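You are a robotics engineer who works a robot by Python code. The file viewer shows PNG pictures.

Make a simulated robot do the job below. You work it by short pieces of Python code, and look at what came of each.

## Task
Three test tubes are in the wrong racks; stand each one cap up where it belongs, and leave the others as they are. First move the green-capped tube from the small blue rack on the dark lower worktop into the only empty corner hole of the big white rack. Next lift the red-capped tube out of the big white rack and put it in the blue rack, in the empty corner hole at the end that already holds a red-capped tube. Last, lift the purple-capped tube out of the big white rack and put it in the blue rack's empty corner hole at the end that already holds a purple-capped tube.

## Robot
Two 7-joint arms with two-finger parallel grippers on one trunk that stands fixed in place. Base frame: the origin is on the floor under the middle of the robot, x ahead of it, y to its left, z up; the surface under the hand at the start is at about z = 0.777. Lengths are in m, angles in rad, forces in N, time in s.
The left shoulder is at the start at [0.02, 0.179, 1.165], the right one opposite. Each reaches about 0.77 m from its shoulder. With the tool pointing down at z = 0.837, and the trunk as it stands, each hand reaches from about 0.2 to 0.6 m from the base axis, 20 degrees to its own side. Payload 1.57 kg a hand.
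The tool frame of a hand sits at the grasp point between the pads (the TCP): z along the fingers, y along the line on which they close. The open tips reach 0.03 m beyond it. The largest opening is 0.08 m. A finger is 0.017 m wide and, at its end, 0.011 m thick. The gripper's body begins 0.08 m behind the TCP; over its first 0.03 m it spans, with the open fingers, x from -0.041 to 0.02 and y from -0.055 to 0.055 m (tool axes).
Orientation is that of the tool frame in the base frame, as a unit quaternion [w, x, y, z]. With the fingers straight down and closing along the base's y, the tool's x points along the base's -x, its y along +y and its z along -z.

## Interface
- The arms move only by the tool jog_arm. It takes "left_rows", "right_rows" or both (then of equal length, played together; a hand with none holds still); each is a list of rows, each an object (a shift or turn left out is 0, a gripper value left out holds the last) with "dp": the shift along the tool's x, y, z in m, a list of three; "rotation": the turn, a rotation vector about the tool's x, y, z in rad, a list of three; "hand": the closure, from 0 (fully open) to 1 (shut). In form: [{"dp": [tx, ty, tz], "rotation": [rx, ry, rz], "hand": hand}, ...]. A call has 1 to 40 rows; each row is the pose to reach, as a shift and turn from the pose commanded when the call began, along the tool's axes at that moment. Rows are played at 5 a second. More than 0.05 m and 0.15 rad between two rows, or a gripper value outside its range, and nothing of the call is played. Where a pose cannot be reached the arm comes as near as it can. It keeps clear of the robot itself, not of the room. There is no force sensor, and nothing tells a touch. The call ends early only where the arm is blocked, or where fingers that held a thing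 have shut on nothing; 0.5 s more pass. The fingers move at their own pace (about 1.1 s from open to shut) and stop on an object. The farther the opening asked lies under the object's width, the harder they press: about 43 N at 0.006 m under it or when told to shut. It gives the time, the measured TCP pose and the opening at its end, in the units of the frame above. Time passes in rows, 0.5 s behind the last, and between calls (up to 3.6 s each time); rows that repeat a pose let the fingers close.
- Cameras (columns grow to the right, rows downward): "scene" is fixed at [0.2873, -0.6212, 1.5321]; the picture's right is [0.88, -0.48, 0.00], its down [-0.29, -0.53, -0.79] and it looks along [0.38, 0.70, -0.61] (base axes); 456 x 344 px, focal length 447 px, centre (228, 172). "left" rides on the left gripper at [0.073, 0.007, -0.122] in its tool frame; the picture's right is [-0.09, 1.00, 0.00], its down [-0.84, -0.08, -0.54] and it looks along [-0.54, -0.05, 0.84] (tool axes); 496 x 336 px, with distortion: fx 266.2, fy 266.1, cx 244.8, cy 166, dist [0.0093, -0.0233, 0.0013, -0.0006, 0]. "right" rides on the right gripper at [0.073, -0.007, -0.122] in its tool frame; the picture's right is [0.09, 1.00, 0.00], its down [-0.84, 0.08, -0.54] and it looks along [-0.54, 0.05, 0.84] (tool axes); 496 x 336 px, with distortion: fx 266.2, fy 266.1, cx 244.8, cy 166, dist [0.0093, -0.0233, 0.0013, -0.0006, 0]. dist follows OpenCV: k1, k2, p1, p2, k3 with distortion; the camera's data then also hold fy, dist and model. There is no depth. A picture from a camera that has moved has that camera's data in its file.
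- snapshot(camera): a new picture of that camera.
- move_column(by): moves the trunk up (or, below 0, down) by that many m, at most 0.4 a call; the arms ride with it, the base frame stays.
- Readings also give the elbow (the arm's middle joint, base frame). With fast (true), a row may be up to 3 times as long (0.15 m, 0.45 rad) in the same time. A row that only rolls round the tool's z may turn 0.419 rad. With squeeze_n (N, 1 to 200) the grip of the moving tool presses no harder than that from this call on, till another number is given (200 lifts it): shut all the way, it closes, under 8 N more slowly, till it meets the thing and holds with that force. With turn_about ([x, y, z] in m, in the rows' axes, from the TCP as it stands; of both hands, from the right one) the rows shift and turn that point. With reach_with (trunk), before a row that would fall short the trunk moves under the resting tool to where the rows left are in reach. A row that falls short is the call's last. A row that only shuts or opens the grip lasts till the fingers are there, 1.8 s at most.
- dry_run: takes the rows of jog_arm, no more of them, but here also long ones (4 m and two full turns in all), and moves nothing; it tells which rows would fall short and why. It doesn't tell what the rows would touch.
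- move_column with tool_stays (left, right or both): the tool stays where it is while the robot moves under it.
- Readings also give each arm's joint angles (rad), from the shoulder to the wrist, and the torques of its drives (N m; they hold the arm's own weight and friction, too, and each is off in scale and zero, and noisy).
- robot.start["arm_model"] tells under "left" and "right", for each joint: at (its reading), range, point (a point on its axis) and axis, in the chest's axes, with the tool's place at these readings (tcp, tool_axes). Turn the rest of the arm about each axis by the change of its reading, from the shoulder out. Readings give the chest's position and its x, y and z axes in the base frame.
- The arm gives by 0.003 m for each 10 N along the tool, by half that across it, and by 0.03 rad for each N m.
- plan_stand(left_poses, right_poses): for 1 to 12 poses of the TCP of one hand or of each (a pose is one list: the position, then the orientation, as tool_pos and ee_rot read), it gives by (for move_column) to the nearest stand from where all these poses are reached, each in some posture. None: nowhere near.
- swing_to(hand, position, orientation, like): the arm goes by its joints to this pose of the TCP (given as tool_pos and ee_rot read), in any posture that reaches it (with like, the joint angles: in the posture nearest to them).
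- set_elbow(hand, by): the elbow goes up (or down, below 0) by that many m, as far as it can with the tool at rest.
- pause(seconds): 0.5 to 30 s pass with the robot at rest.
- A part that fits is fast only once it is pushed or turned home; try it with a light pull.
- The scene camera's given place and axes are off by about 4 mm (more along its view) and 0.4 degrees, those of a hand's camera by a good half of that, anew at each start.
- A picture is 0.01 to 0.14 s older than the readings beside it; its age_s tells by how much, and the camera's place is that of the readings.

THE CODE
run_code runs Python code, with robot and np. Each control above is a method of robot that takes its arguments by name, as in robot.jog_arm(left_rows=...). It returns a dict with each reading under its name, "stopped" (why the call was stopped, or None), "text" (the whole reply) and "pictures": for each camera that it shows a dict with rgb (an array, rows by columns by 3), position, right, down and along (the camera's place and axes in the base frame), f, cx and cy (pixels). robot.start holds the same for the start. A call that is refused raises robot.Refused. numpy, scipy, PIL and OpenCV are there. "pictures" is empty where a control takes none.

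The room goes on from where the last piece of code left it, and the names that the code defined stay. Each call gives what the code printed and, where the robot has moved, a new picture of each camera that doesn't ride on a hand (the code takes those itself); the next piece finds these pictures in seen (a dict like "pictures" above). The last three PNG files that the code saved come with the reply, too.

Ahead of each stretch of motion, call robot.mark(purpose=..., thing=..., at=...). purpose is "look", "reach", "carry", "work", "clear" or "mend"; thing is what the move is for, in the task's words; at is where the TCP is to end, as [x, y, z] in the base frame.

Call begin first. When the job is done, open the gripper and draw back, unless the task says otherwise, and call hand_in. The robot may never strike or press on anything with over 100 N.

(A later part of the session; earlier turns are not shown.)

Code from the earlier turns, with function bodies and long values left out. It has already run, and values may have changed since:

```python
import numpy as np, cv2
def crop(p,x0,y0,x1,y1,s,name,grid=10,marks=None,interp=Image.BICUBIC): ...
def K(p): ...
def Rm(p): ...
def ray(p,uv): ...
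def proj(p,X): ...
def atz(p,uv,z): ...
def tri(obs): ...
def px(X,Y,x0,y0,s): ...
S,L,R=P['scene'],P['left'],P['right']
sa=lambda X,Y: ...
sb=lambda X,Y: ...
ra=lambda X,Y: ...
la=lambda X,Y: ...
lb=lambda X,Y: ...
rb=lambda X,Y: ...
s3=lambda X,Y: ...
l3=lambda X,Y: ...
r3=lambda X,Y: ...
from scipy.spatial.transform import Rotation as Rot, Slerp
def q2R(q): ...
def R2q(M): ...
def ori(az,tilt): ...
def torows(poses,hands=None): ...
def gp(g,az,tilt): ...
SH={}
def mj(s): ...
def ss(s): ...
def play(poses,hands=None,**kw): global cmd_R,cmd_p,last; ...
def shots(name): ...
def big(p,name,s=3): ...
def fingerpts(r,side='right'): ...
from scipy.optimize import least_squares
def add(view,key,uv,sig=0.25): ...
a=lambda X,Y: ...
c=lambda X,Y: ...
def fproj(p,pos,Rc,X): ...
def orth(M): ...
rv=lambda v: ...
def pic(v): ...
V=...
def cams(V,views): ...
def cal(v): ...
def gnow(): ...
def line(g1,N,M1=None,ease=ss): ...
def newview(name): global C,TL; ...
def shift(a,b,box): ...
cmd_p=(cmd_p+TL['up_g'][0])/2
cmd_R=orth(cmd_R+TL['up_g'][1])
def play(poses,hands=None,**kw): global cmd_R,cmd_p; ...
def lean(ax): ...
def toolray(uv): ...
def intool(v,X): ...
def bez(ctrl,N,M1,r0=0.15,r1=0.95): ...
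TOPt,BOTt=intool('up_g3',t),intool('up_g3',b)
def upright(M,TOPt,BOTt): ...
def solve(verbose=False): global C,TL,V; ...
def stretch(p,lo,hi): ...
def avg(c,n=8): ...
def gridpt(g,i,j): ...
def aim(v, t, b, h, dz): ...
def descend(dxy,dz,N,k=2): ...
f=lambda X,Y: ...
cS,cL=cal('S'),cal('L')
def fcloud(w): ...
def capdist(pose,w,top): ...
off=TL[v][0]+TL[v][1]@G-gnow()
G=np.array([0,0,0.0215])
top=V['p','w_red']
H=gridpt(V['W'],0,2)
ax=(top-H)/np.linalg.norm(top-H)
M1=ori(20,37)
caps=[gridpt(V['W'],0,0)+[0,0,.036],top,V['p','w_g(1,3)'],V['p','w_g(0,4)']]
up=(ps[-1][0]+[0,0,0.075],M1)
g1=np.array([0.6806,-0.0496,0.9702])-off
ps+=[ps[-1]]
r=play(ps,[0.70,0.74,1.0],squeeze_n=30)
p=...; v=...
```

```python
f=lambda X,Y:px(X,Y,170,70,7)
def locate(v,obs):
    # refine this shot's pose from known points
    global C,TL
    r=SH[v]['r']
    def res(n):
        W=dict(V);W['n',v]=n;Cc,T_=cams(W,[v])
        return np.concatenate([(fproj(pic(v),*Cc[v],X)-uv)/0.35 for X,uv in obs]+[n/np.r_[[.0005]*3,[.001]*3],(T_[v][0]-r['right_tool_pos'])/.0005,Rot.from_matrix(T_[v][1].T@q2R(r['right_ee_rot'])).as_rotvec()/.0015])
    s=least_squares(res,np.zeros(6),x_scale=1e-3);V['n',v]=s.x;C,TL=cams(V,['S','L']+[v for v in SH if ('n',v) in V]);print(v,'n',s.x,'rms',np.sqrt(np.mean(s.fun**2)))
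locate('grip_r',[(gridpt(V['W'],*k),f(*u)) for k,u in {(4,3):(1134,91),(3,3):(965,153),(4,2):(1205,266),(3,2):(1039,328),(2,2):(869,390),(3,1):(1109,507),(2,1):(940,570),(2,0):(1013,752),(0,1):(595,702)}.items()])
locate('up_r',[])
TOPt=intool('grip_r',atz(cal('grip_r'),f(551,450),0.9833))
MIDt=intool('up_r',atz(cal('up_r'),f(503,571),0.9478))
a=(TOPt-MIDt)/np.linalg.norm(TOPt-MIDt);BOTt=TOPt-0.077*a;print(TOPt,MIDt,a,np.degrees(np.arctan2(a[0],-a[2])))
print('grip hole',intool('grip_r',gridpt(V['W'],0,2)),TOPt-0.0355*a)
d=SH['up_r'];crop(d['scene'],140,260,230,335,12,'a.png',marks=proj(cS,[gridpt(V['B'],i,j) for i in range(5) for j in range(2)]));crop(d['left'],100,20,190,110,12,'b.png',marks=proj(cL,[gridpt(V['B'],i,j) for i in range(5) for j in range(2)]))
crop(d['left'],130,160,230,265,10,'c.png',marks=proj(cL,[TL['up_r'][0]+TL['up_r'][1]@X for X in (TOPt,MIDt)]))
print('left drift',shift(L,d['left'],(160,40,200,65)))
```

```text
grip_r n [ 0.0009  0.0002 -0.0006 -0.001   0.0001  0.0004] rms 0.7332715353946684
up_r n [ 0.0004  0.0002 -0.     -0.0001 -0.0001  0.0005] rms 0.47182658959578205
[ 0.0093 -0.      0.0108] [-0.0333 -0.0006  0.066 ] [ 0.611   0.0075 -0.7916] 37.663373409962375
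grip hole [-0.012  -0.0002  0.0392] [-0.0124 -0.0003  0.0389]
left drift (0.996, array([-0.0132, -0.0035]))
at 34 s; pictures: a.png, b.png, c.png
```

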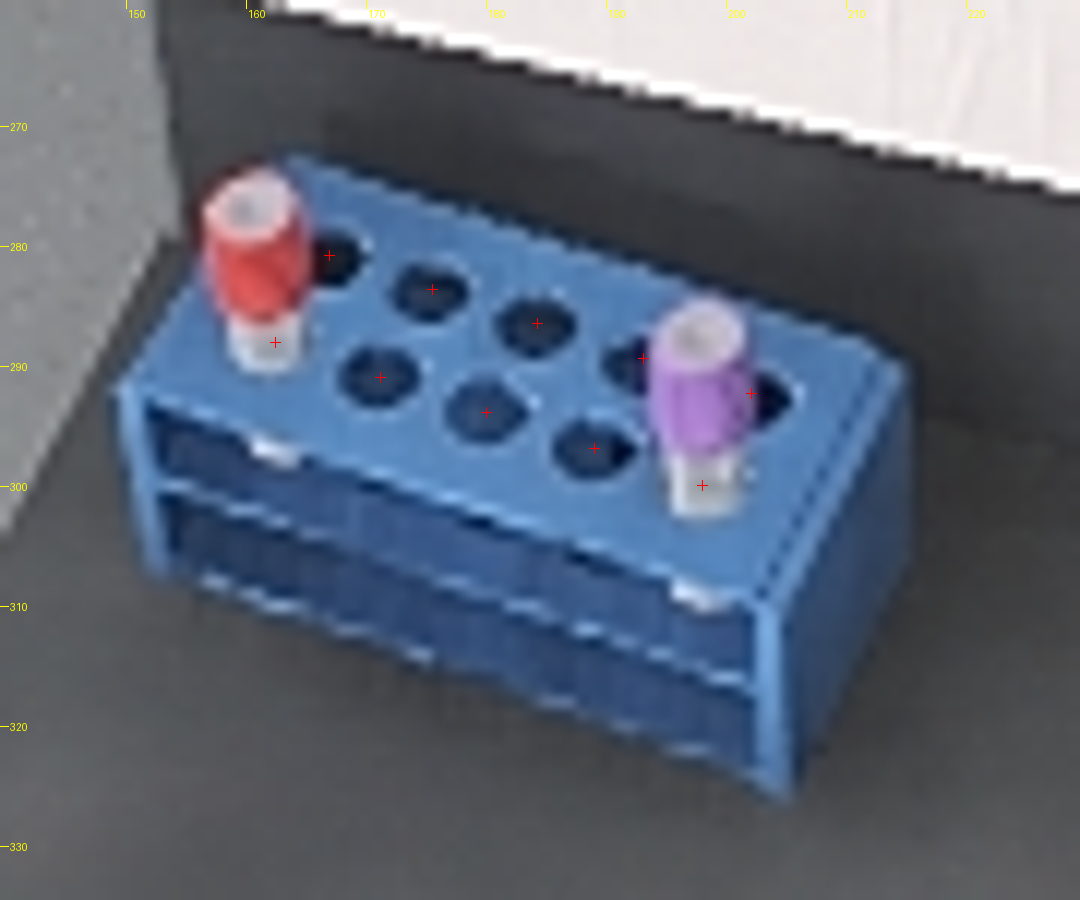

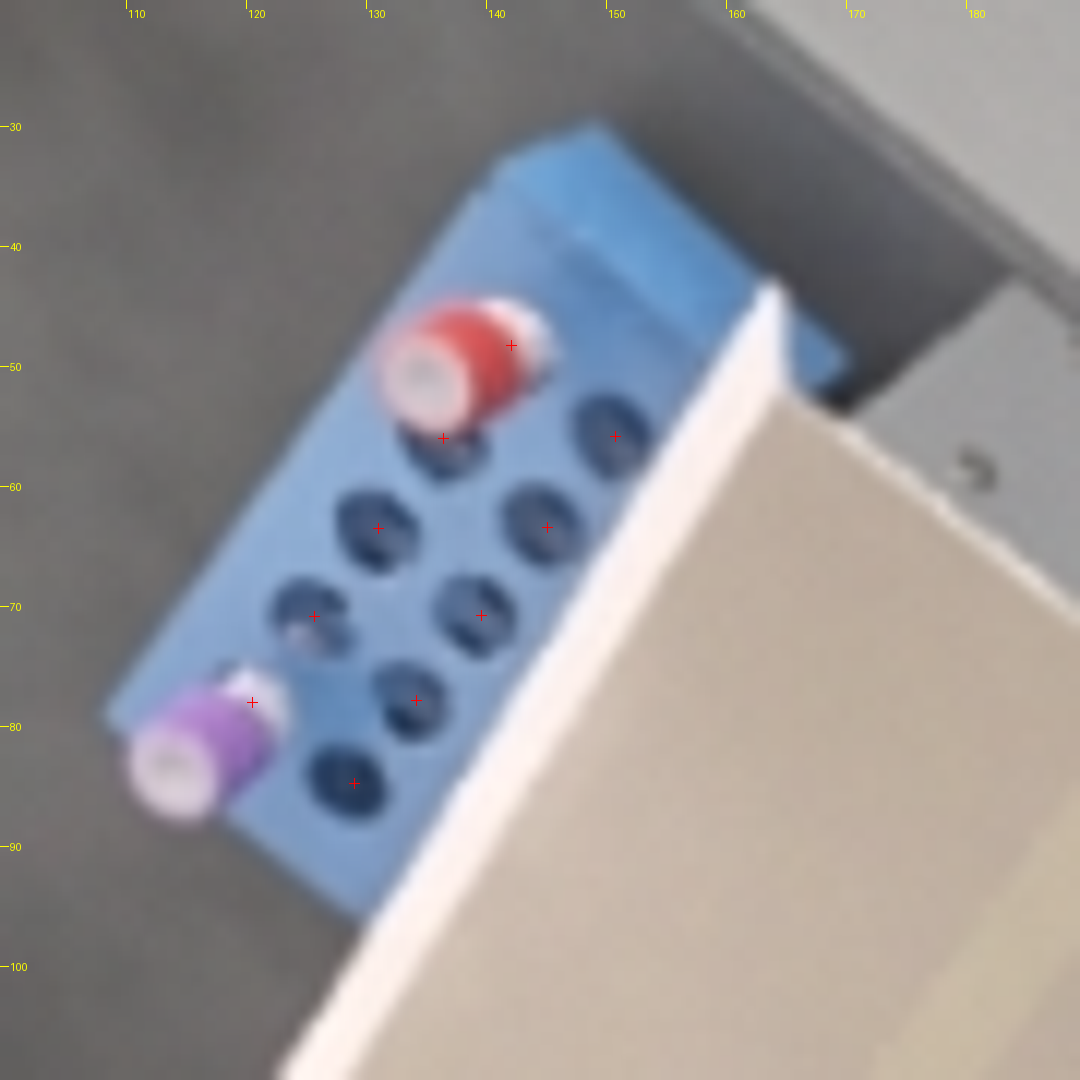

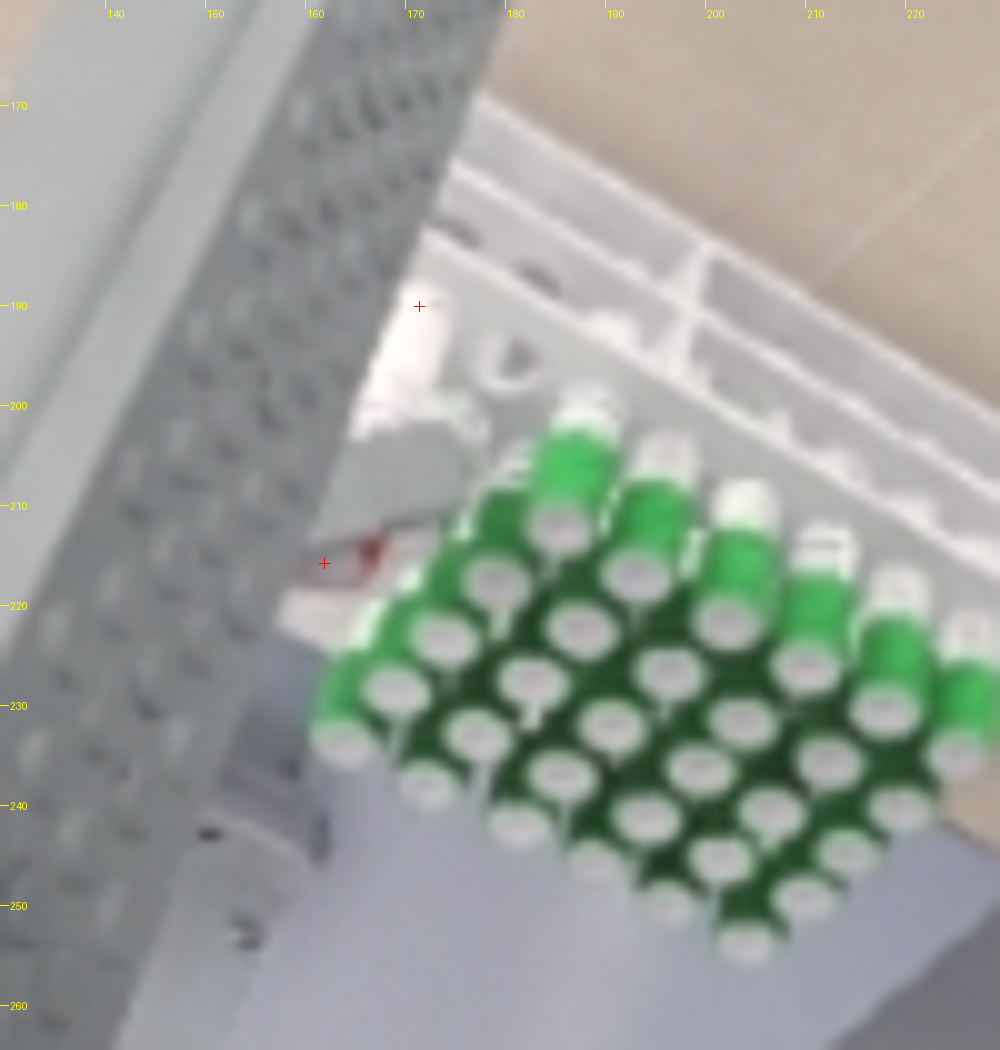

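```python
A,B_=V['p','board corner bot'],V['p','board edge2 bot'];e=(B_-A)[:2];nb=np.array([-e[1],e[0]])/np.linalg.norm(e);n3=np.r_[nb,0]
nred=tri([(cS,sa(252,207)[1]),(cL,la(428,380)[1])]);npur=tri([(cS,sa(700,336)[1]),(cL,la(173,774)[1])]);print(nred,npur);nred=nred[0];npur=npur[0]
V['B2']=V['B']+[-0.0003,-0.0005,0,0,0]
HR=gridpt(V['B2'],0,1);print(HR,A,'strip',nb@(A-HR)[:2])
def pose_in(H,h_top,az,tilt,leandeg,shift_=0):
    ax=np.array([0,0,1.])-np.radians(leandeg)*n3;ax/=np.linalg.norm(ax)
    M=lean(ax)@upright(ori(az,tilt),TOPt,BOTt);return (H-shift_*n3+ax*h_top-M@TOPt,M)
def stripdist(pose,w):
    X=pose[0]+fcloud(w)@pose[1].T;s=(X-A)@n3;z=X[:,2]-A[2];dvec=np.array([0.0114,0.0346]);t=np.clip((s*dvec[0]+z*dvec[1])/(dvec@dvec),0,1);return np.hypot(s-t*dvec[0],z-t*dvec[1]).min()
for az in (40,43,45):
  for ln in (0,1.5):
    print(az,ln,'strip',round(1000*min(stripdist(pose_in(HR,h,az,37.6,ln),0.0146) for h in np.arange(.04,.09,.003)),1),'neighbour',[round(1000*capdist(pose_in(HR,.0358+h,az,37.6,ln),0.0146,nred),1) for h in (0,.003,.006,.009)])
off=np.array([-0.001,-0.001,-0.0005])
p1,M1=pose_in(HR,0.083+0.008,43,37.6,1.5);g1=p1+M1@G-off
g0=gnow()
ps=bez([g0+[0,0,0.05],g0+[0,0,0.08],g0+[-0.03,0,0.08],g1+[-0.005,-0.005,0.19],g1+[-0.004,-0.004,0.14],g1+[-0.001,-0.001,0.07],g1],26,M1,0.15,0.8)
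for p_,M in ps:
    bb=p_+off+M@BOTt;print(bb,round(nb@(A-bb)[:2],4),round(np.linalg.norm((bb-nred)[:2]),4))
print(robot.dry_run(right_rows=torows(ps))['text'])
```

```text
(array([ 0.4438, -0.0778,  0.8524]), [array([ 0., -0.]), array([-0. , -0.1])]) (array([ 0.4956, -0.1348,  0.8527]), [array([ 0.1, -0.1]), array([-0. , -0.1])])
[ 0.4592 -0.0654  0.8171] [ 0.4345 -0.0217  0.861 ] strip 0.013363824530656565
40 0 strip 1.1 neighbour [np.float64(-1.2), np.float64(-1.1), np.float64(-0.7), np.float64(0.2)]
40 1.5 strip 2.3 neighbour [np.float64(-1.2), np.float64(-1.3), np.float64(-1.0), np.float64(-0.4)]
43 0 strip 2.0 neighbour [np.float64(-2.2), np.float64(-2.0), np.float64(-1.4), np.float64(-0.3)]
43 1.5 strip 3.1 neighbour [np.float64(-2.2), np.float64(-2.2), np.float64(-1.8), np.float64(-0.9)]
45 0 strip 2.6 neighbour [np.float64(-2.9), np.float64(-2.5), np.float64(-1.6), np.float64(-0.8)]
45 1.5 strip 3.6 neighbour [np.float64(-2.9), np.float64(-2.8), np.float64(-2.1), np.float64(-1.2)]
[ 0.6802 -0.0495  0.9418] -0.1544 0.2381
[ 0.6802 -0.0495  0.9468] -0.1544 0.238
[ 0.6801 -0.0495  0.9547] -0.1543 0.238
[ 0.6795 -0.0495  0.9652] -0.1539 0.2374
[ 0.6772 -0.0496  0.978 ] -0.1522 0.2351
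[ 0.67   -0.0502  0.9912] -0.1467 0.2278
[ 0.656  -0.0513  1.0008] -0.136 0.2139
[ 0.6383 -0.0528  1.0059] -0.1223 0.196
[ 0.6185 -0.0545  1.0079] -0.1072 0.1763
[ 0.5977 -0.0564  1.0076] -0.0911 0.1554
[ 0.5762 -0.0583  1.0053] -0.0745 0.1338
[ 0.5546 -0.0603  1.001 ] -0.0578 0.1121
[ 0.5332 -0.0622  0.9944] -0.0413 0.0907
[ 0.5128 -0.0639  0.9851] -0.0256 0.0703
[ 0.4943 -0.0654  0.9727] -0.0115 0.052
[ 0.4793 -0.0664  0.9571] -0.0001 0.0372
[ 0.4687 -0.067   0.9389] 0.0078 0.0272
[ 0.4626 -0.0672  0.9199] 0.0122 0.0216
[ 0.4597 -0.067   0.9015] 0.0141 0.0192
[ 0.4586 -0.0667  0.8844] 0.0147 0.0185
[ 0.4584 -0.0664  0.8693] 0.0146 0.0185
[ 0.4585 -0.0661  0.8563] 0.0143 0.0188
[ 0.4587 -0.0659  0.8457] 0.0141 0.0191
[ 0.4589 -0.0658  0.8378] 0.0139 0.0193
[ 0.4589 -0.0657  0.8328] 0.0138 0.0194
[ 0.459  -0.0657  0.8311] 0.0137 0.0194
every row is in reach
at 34 s; pictures: scene
```

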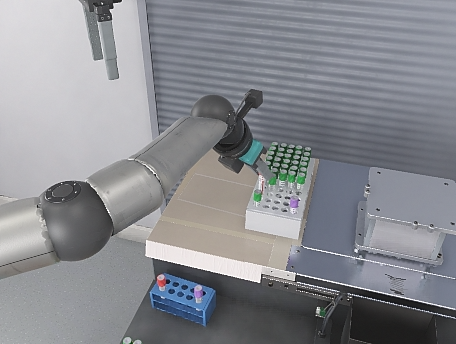

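```python
ps=bez([g0+[0,0,0.05],g0+[0,0,0.08],g0+[-0.03,0,0.08],g1+[-0.005,-0.005,0.19],g1+[-0.002,-0.002,0.14],g1+[0.001,0.001,0.07],g1],26,M1,0.15,0.8)
play(ps)
v='hov_r';d=newview(v);locate(v,[]);p=cal(v)
Bh=[gridpt(V['B2'],i,j) for i in range(5) for j in range(2)]
inh=lambda v,*Xs:[TL[v][0]+TL[v][1]@X for X in Xs]
crop(avg('right'),190,100,360,210,8,'a.png',marks=proj(p,Bh+[nred,npur]))
crop(avg('left'),100,20,180,100,13,'b.png',marks=proj(cL,[HR]+inh(v,TOPt,BOTt)))
crop(d['scene'],130,240,230,335,11,'c.png',marks=proj(cS,[HR]+inh(v,TOPt,BOTt)))
```

```text
stopped None t 39.4 g [ 0.4571 -0.0663  0.8921] err g [-0.0012  0.0002 -0.0022] rot err(base) [ 0.0004 -0.0014 -0.0053] w 0.0146
 q [1.501, 0.908, -1.819, 2.04, -2.154, 0.724, 0.635] tau [10.08, 0.49, 5.64, 0.64, -0.08, -0.4, -0.03] elbow [0.2189, -0.392, 1.1441] chest [0.0, -0.0003, 1.1625]
g by camera [ 0.4571 -0.0665  0.8949] off [-0.0012  0.      0.0005] rot [-0.0005 -0.0029 -0.004 ]
hov_r n [ 0.      0.0001 -0.0014  0.0002  0.0005 -0.0004] rms 1.1652015295417888
at 39 s; pictures: scene, a.png, b.png, c.png
```

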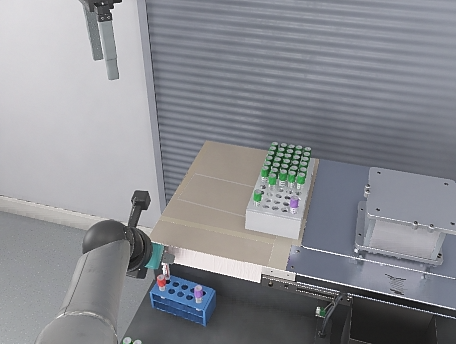

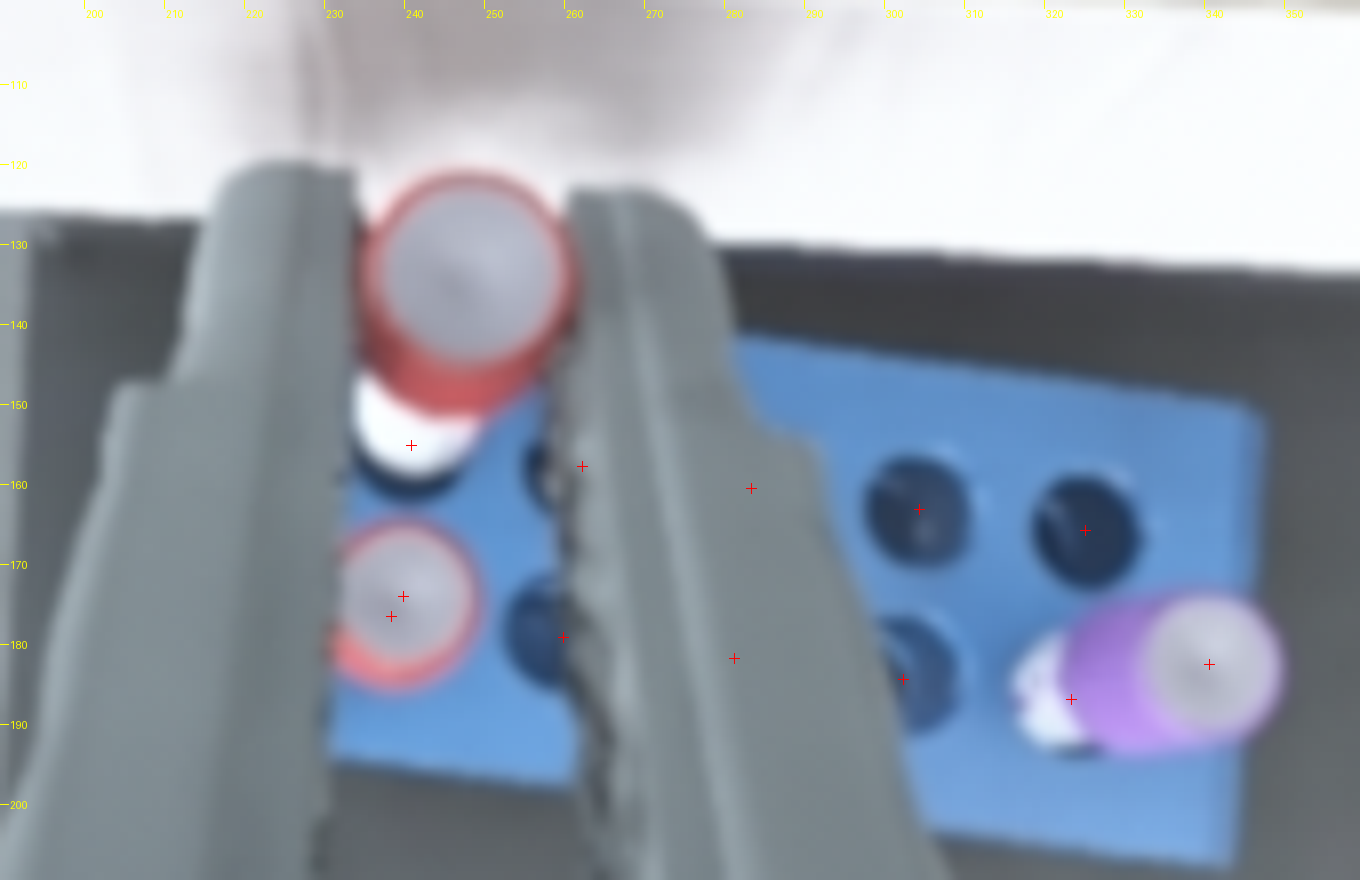

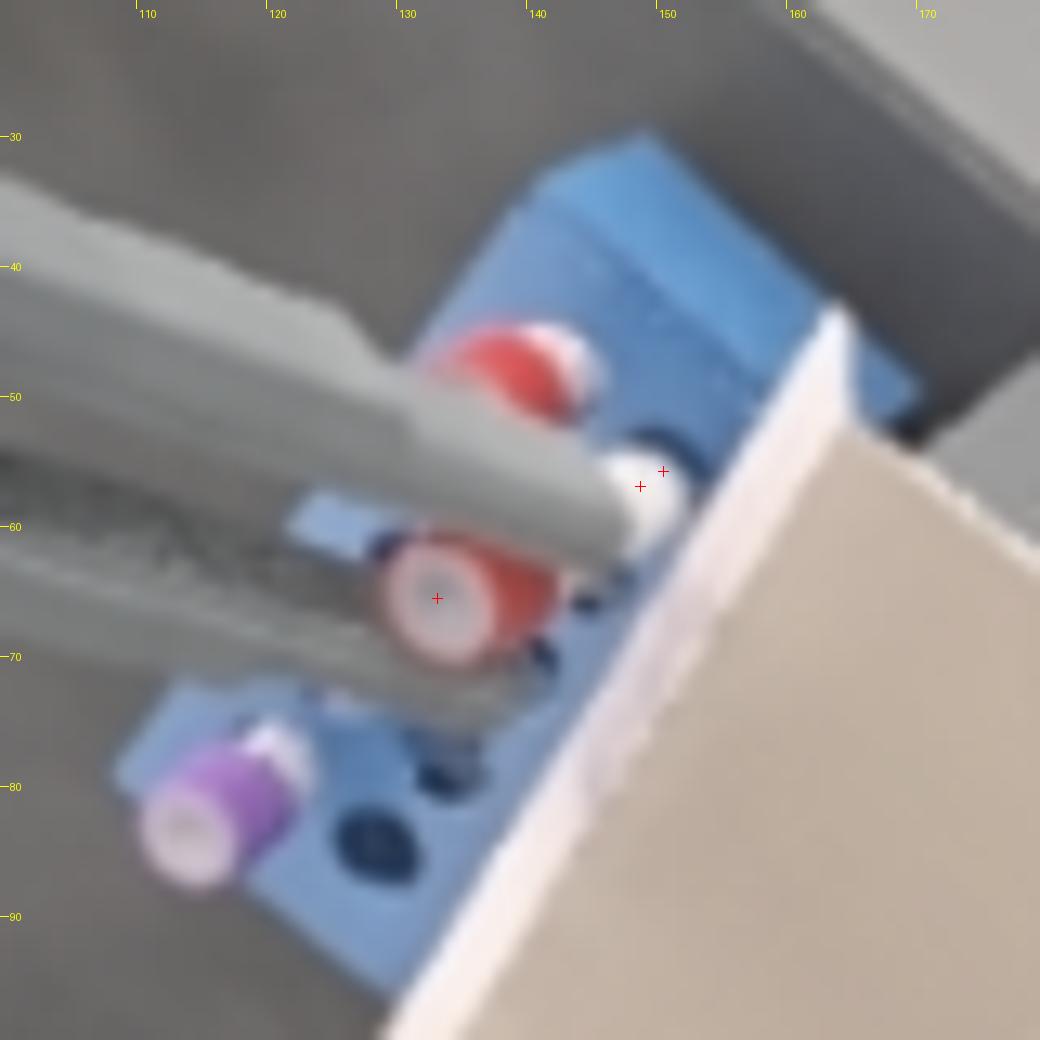

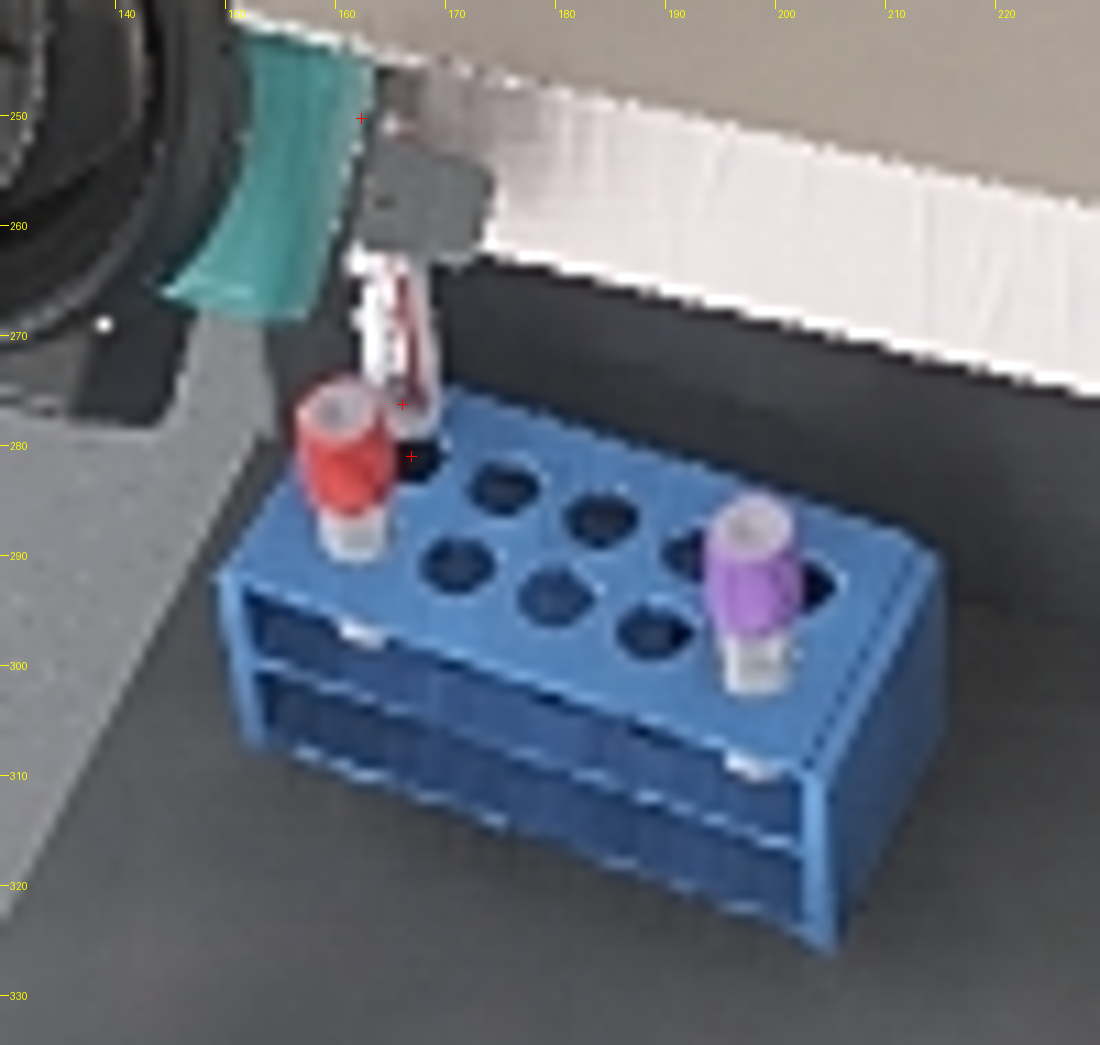

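```python
f=lambda X,Y:px(X,Y,190,100,8)
v='hov_r'
locate(v,[(gridpt(V['B2'],3,1),f(918,512)),(gridpt(V['B2'],4,1),f(1087,531)),(nred,f(407,593)),(npur,f(1209,665)),(HR,f(410,444))])
p=cal(v)
t,b=inh(v,TOPt,BOTt);ax=(t-b)/np.linalg.norm(t-b);print('top',t,'bot',b,'ax',ax,'axis at plate - hole',b+ax*(HR[2]-b[2])/ax[2]-HR)
print('label end predicted',proj(p,[t-0.07*ax]),'seen',f(416,418),'top',proj(p,[t]),f(469,272))
off=TL[v][0]+TL[v][1]@G-gnow();Qe=TL[v][1]@cmd_R.T;print(off,Rot.from_matrix(Qe).as_rotvec())
h0=t[2]-HR[2];h1=0.0358+0.008
N=12;ps=[]
for i in range(1,N+1):
    h=h0+(h1-h0)*ss(i/N);ln=np.interp(h,[h1,0.056],[-0.7,1.5]);q=pose_in(HR,h,43,37.6,ln)
    print(round(h,4),round(ln,2),'strip',round(1000*stripdist(q,.0146),1),'nb',round(1000*capdist(q,.0146,nred),1))
    M=Qe.T@q[1];g=q[0]+q[1]@G-off;ps.append((g-M@G,M))
print(gnow(),[q[0]+q[1]@G for q in ps[:2]],Rot.from_matrix(ps[0][1]@cmd_R.T).as_rotvec())
```

```text
hov_r n [-0.0001  0.0001 -0.0013  0.0002  0.0005 -0.0002] rms 0.9901665460779153
top [ 0.4572 -0.066   0.9077] bot [ 0.4588 -0.0646  0.8308] ax [-0.021  -0.0182  0.9996] axis at plate - hole [-0.0001  0.0011  0.    ]
label end predicted [[241.341  151.1122]] seen [241.5  151.75] top [[248.2143 133.7857]] [248.125 133.5  ]
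[-0.0013  0.0001 -0.0008] [-0.0002 -0.0024 -0.0042]
0.0897 1.5 strip 12.9 nb 29.5
0.0872 1.5 strip 12.0 nb 27.1
0.0833 1.5 strip 10.7 nb 23.5
0.0785 1.5 strip 9.1 nb 19.2
0.073 1.5 strip 7.2 nb 14.6
0.0672 1.5 strip 5.3 nb 10.8
0.0614 1.5 strip 3.3 nb 7.4
0.0559 1.49 strip 4.3 nb 4.3
0.0511 0.62 strip 6.9 nb 2.2
0.0473 -0.07 strip 8.9 nb 0.6
0.0447 -0.53 strip 10.3 nb -0.1
0.0438 -0.7 strip 10.7 nb -0.4
[ 0.4583 -0.0665  0.8944] [array([ 0.4586, -0.0676,  0.8934]), array([ 0.4587, -0.0676,  0.8909])] [0.0002 0.0024 0.0042]
at 39 s; pictures: none, as the robot has not moved
```

```python
ps=[(q[0]+[0.0002,0.0003,0.0004*i/11],q[1]) for i,q in enumerate(ps)]
play(ps)
v='in_r';d=newview(v);locate(v,[]);p=cal(v)
crop(avg('right'),190,90,390,215,7,'a.png',marks=proj(p,Bh+[nred,npur]))
crop(avg('left'),100,20,180,100,13,'b.png',marks=proj(cL,[HR]+inh(v,TOPt)))
crop(d['scene'],130,240,230,335,11,'c.png',marks=proj(cS,[HR]+inh(v,TOPt)))
print(inh(v,TOPt,BOTt))
```

```text
stopped None t 42.1 g [ 0.4593 -0.0667  0.8468] err g [-0.0011 -0.0011 -0.0012] rot err(base) [-0.0005 -0.0005  0.0031] w 0.0146
 q [1.407, 0.852, -1.834, 1.941, -2.201, 0.684, 0.611] tau [10.33, 0.29, 5.21, 1.02, -0.2, -0.36, 0.06] elbow [0.2279, -0.3791, 1.1191] chest [-0.0002, -0.0002, 1.163]
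g by camera [ 0.4595 -0.0672  0.847 ] off [-0.001  -0.0015 -0.001 ] rot [-0.0016 -0.0011  0.0008]
in_r n [-0.      0.0002 -0.0001 -0.0002  0.0005  0.0007] rms 0.4548181190532865
[array([ 0.46  , -0.0661,  0.8611]), array([ 0.4593, -0.0669,  0.7841])]
at 42 s; pictures: scene, a.png, b.png, c.png
```

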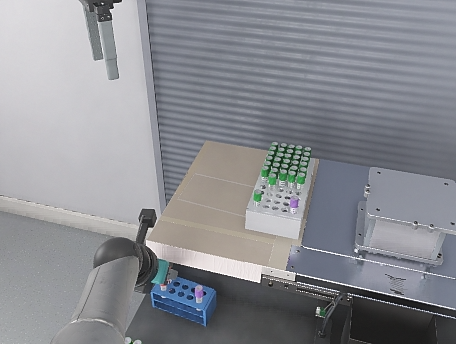

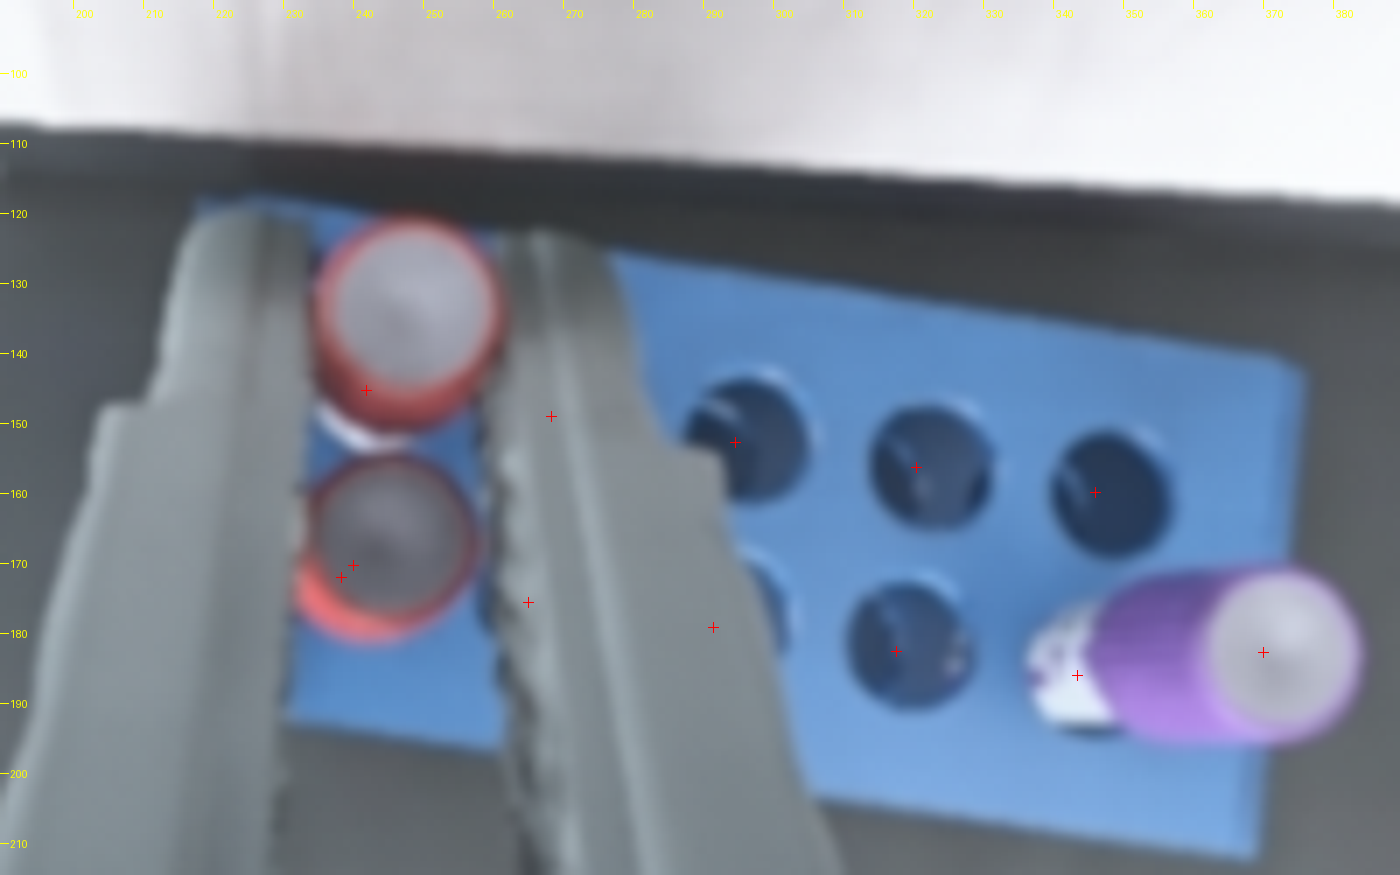

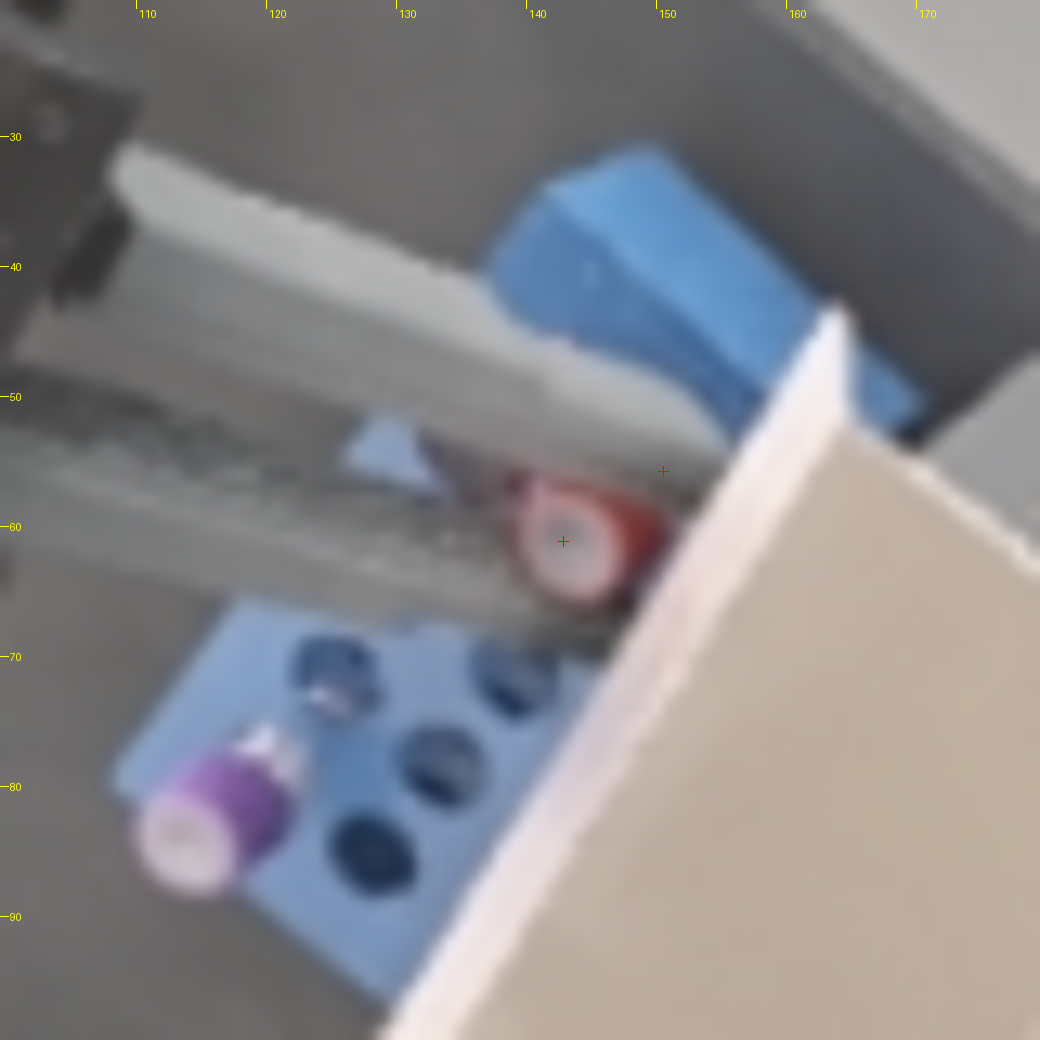

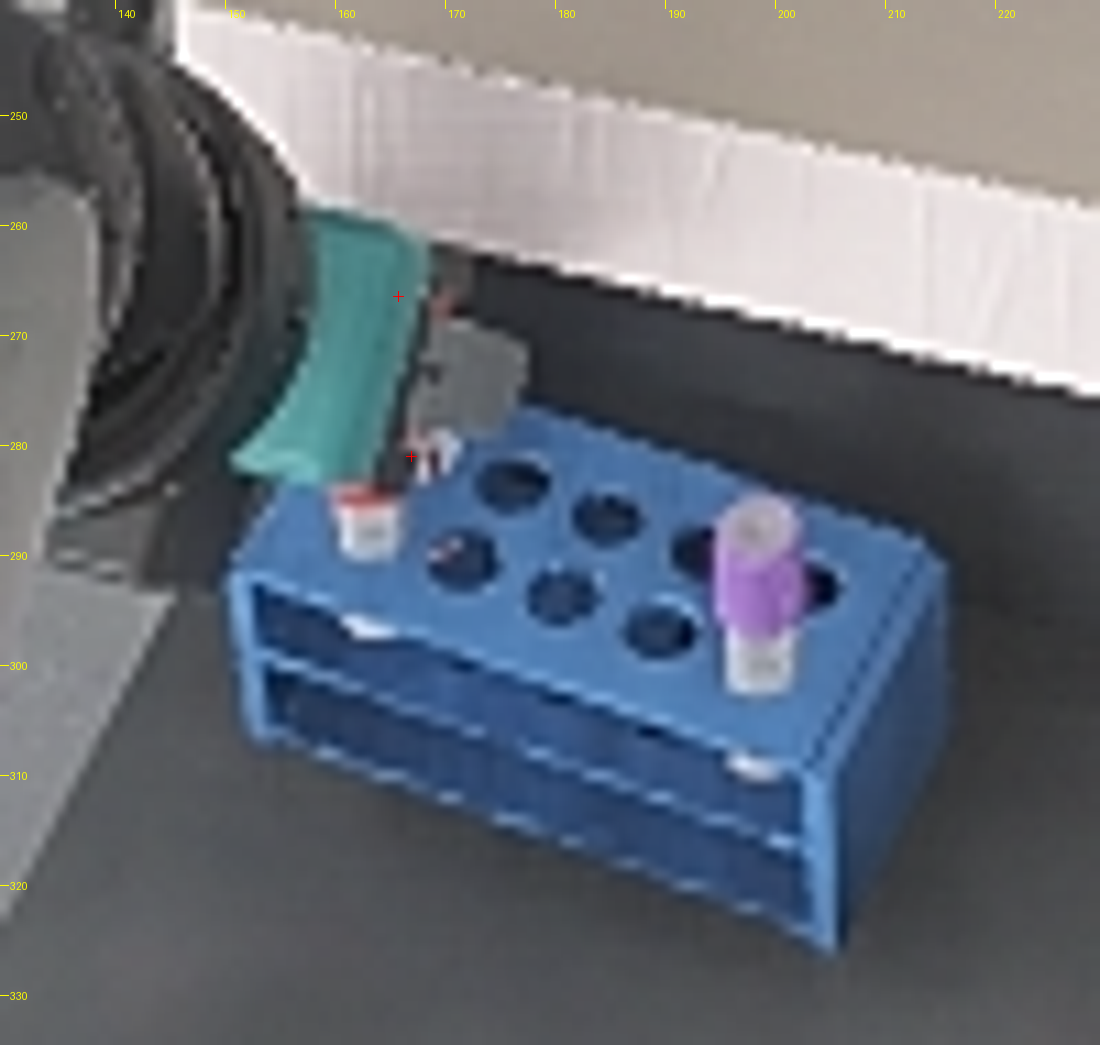

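```python
robot.mark(purpose='clear',thing='red-capped tube',at=cmd_p.tolist())
play([(cmd_p,cmd_R)],[0.67])
v='rel_r';d=newview(v);locate(v,[]);p=cal(v)
crop(avg('right'),190,90,390,215,7,'a.png')
crop(avg('left'),100,20,180,100,13,'b.png')
offb=TL[v][0]+TL[v][1]@G-gnow()
G=np.array([0,0,0.019])
off=np.array([-0.0013,-0.0008,-0.0006])
M1=ori(12,40);g1=np.array([0.7056,-0.1284,0.9732])-off;g0=gnow()
ps=bez([g0-0.05*cmd_R[:,2],g0-0.06*cmd_R[:,2]+[0,0,0.08],[0.58,-0.14,1.04],g1-0.07*M1[:,2],g1],24,M1,0.12,0.85)
for q in ps:
    qq=(q[0]+offb,q[1]);print(q[0]+q[1]@G,'strip',round(1000*stripdist(qq,.0265),1),[round(1000*capdist(qq,.0265,c),1) for c in (HR+[0.001,-0.001,.036],nred+[0.003,-0.001,0],V['p','w_purple'])])
print(robot.dry_run(right_rows=torows(ps+[(ps[-1][0]+[0,0,0.075],M1)]))['text'])
```

```text
stopped None t 42.6 g [ 0.4593 -0.0667  0.8468] err g [-0.0011 -0.0011 -0.0012] rot err(base) [-0.0005 -0.0005  0.0031] w 0.0266
 q [1.407, 0.852, -1.834, 1.943, -2.201, 0.684, 0.613] tau [9.84, 0.66, 5.27, 0.79, -0.14, -0.45, 0.02] elbow [0.2279, -0.3791, 1.1191] chest [-0.0002, -0.0002, 1.163]
g by camera [ 0.4595 -0.0672  0.847 ] off [-0.001  -0.0015 -0.001 ] rot [-0.002  -0.0013  0.0009]
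rel_r n [-0.      0.0002 -0.0001 -0.0002  0.0006  0.0006] rms 0.4687135979705016
[ 0.4586 -0.0674  0.8515] strip 10.9 [np.float64(5.0), np.float64(5.4), np.float64(218.8)]
[ 0.4564 -0.0695  0.8561] strip 10.6 [np.float64(5.1), np.float64(5.5), np.float64(220.5)]
[ 0.4536 -0.0724  0.8638] strip 10.1 [np.float64(5.7), np.float64(5.7), np.float64(222.6)]
[ 0.4512 -0.076   0.8747] strip 16.0 [np.float64(12.6), np.float64(8.5), np.float64(224.3)]
[ 0.4505 -0.08    0.8883] strip 23.5 [np.float64(23.8), np.float64(20.9), np.float64(224.3)]
[ 0.4526 -0.0844  0.9041] strip 29.9 [np.float64(37.9), np.float64(36.5), np.float64(221.5)]
[ 0.4584 -0.0893  0.9209] strip 35.6 [np.float64(53.7), np.float64(53.3), np.float64(215.2)]
[ 0.4679 -0.0945  0.9378] strip 45.1 [np.float64(69.8), np.float64(70.2), np.float64(205.4)]
[ 0.4809 -0.0999  0.9539] strip 53.9 [np.float64(86.0), np.float64(87.0), np.float64(192.3)]
[ 0.4968 -0.1054  0.9686] strip 62.4 [np.float64(102.7), np.float64(104.9), np.float64(176.6)]
[ 0.5151 -0.1107  0.9815] strip 71.9 [np.float64(120.2), np.float64(123.8), np.float64(159.0)]
[ 0.5352 -0.1158  0.9924] strip 81.6 [np.float64(138.5), np.float64(143.3), np.float64(140.1)]
[ 0.5564 -0.1204  1.001 ] strip 90.4 [np.float64(157.1), np.float64(162.9), np.float64(121.1)]
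[ 0.5782 -0.1245  1.0072] strip 96.8 [np.float64(175.5), np.float64(182.2), np.float64(102.3)]
[ 0.6    -0.1277  1.0108] strip 101.8 [np.float64(193.0), np.float64(200.5), np.float64(84.1)]
[ 0.6212 -0.1301  1.0117] strip 105.7 [np.float64(209.1), np.float64(217.3), np.float64(66.3)]
[ 0.6412 -0.1316  1.01  ] strip 108.4 [np.float64(223.2), np.float64(231.6), np.float64(48.6)]
[ 0.6592 -0.132   1.0058] strip 110.2 [np.float64(233.5), np.float64(242.3), np.float64(32.3)]
[ 0.6745 -0.1317  0.9997] strip 111.2 [np.float64(241.1), np.float64(250.3), np.float64(18.4)]
[ 0.6867 -0.1307  0.9925] strip 111.6 [np.float64(246.1), np.float64(255.2), np.float64(8.0)]
[ 0.6958 -0.1296  0.9853] strip 111.8 [np.float64(248.6), np.float64(257.8), np.float64(4.2)]
[ 0.7021 -0.1286  0.9793] strip 111.9 [np.float64(249.6), np.float64(258.8), np.float64(4.0)]
[ 0.7057 -0.1279  0.9752] strip 111.8 [np.float64(249.9), np.float64(259.0), np.float64(3.9)]
[ 0.7069 -0.1276  0.9738] strip 111.5 [np.float64(249.9), np.float64(259.0), np.float64(3.9)]
every row is in reach
at 43 s; pictures: scene, a.png, b.png
```

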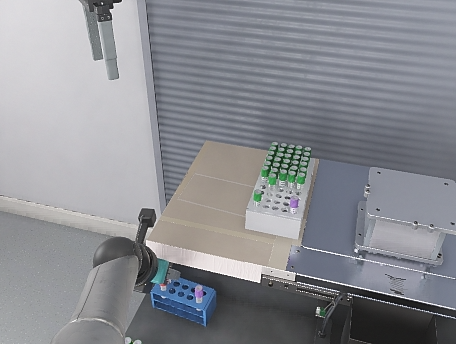

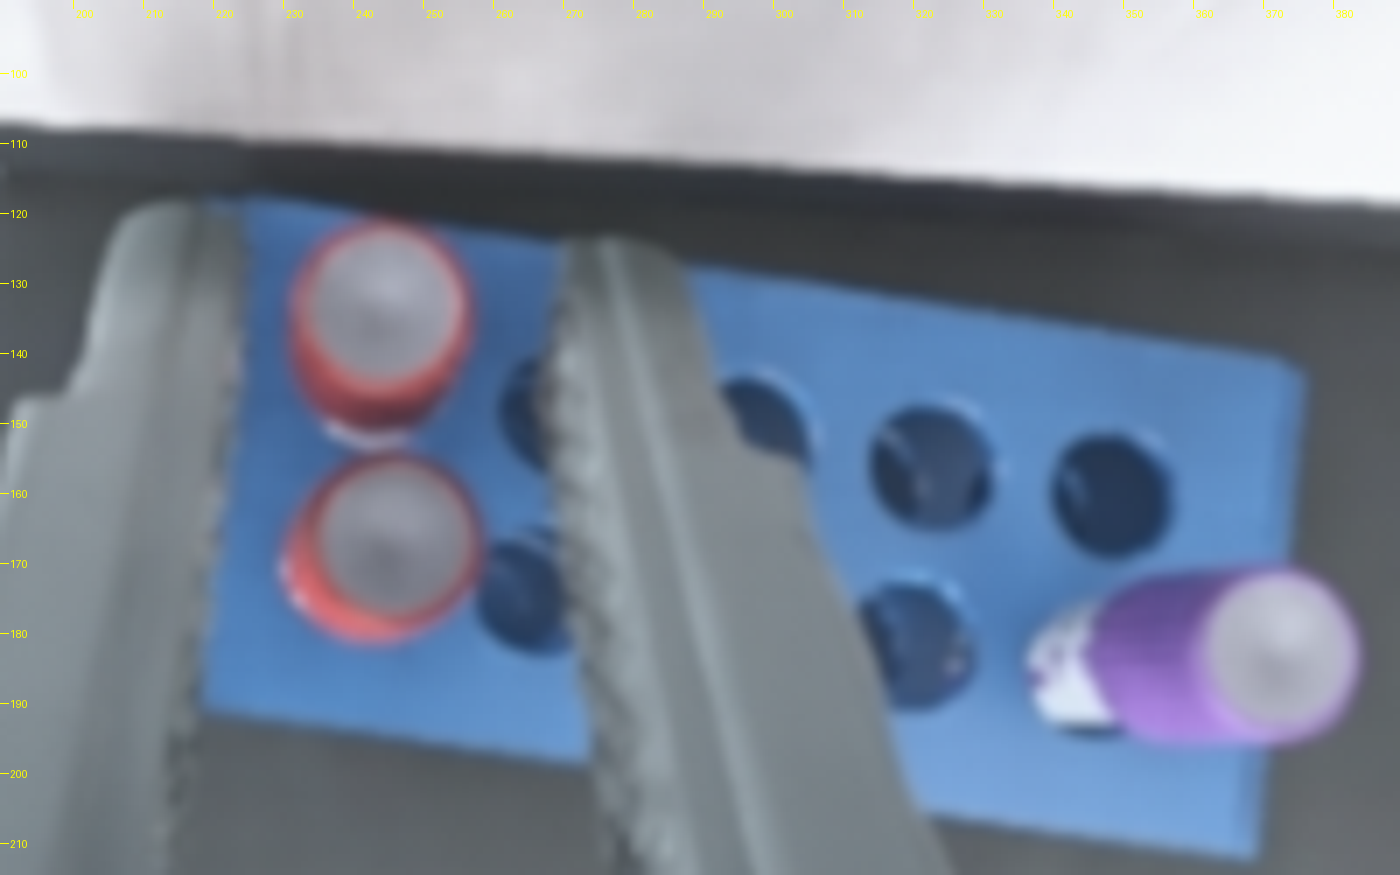

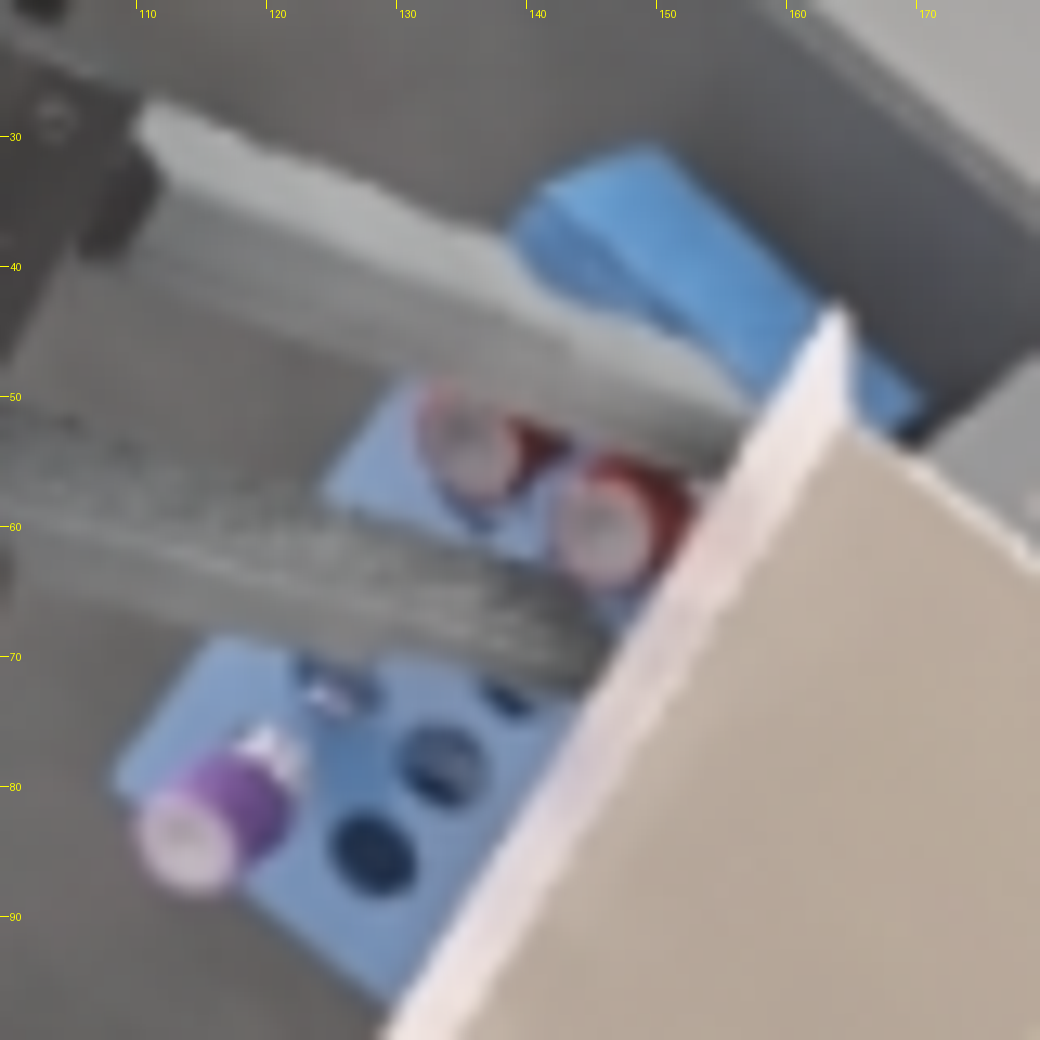

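```python
f=lambda X,Y:px(X,Y,190,90,7);fl=lambda X,Y:px(X,Y,100,20,13)
r1=tri([(p,f(386,307)),(cL,fl(604,533))]);r2=tri([(p,f(394,536)),(cL,fl(470,446))]);npur=tri([(p,f(1280,650)),(cL,fl(184,841))]);print(r1,r2,npur);npur=npur[0]
HP=atz(p,f(1112,495),0.8171);print(HP,atz(cL,fl(372,855),0.8171))
if abs(r1[0][2]-r2[0][2])<0.003:
    robot.mark(purpose='reach',thing='purple-capped tube in the white rack',at=ps[-1][0].tolist())
    play(ps,[0.67]*6+[0.62]*18)
    v='at_p';d=newview(v);locate(v,[]);p=cal(v)
    crop(p,130,70,320,220,7,'a.png',marks=proj(p,[gridpt(V['W'],i,j) for i in range(5) for j in range(4)]+[V['p','w_purple']]))
    crop(d['scene'],230,140,330,245,10,'b.png')
    crop(d['scene'],140,260,230,335,12,'c.png')
```

```text
(array([ 0.4607, -0.0637,  0.8519]), [array([ 0.4, -0.3]), array([-0. , -0.2])]) (array([ 0.4481, -0.0782,  0.8527]), [array([ 0.2, -0.2]), array([-0. , -0.1])]) (array([ 0.4958, -0.1347,  0.8547]), [array([-0.4, -0.1]), array([-0.1,  0.1])])
[ 0.5096 -0.1253  0.8171] [ 0.5094 -0.1256  0.8171]
stopped None t 47.6 g [ 0.7056 -0.1267  0.9733] err g [-0.0013  0.0009 -0.0005] rot err(base) [-0.0015  0.0023 -0.0009] w 0.0304
 q [1.56, 0.318, -1.641, 0.744, -1.71, 0.838, 0.293] tau [15.15, 0.07, 3.33, -0.12, -0.14, -0.64, 0.08] elbow [0.304, -0.2424, 1.1593] chest [0.0004, -0.0003, 1.1676]
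g by camera [ 0.7055 -0.128   0.9739] off [-0.0014 -0.0004  0.0001] rot [ 0.0009  0.0006 -0.0007]
at_p n [ 0.0001  0.0007 -0.0003  0.0006 -0.0003  0.    ] rms 0.7832081746924405
at 48 s; pictures: scene, a.png, b.png, c.png
```

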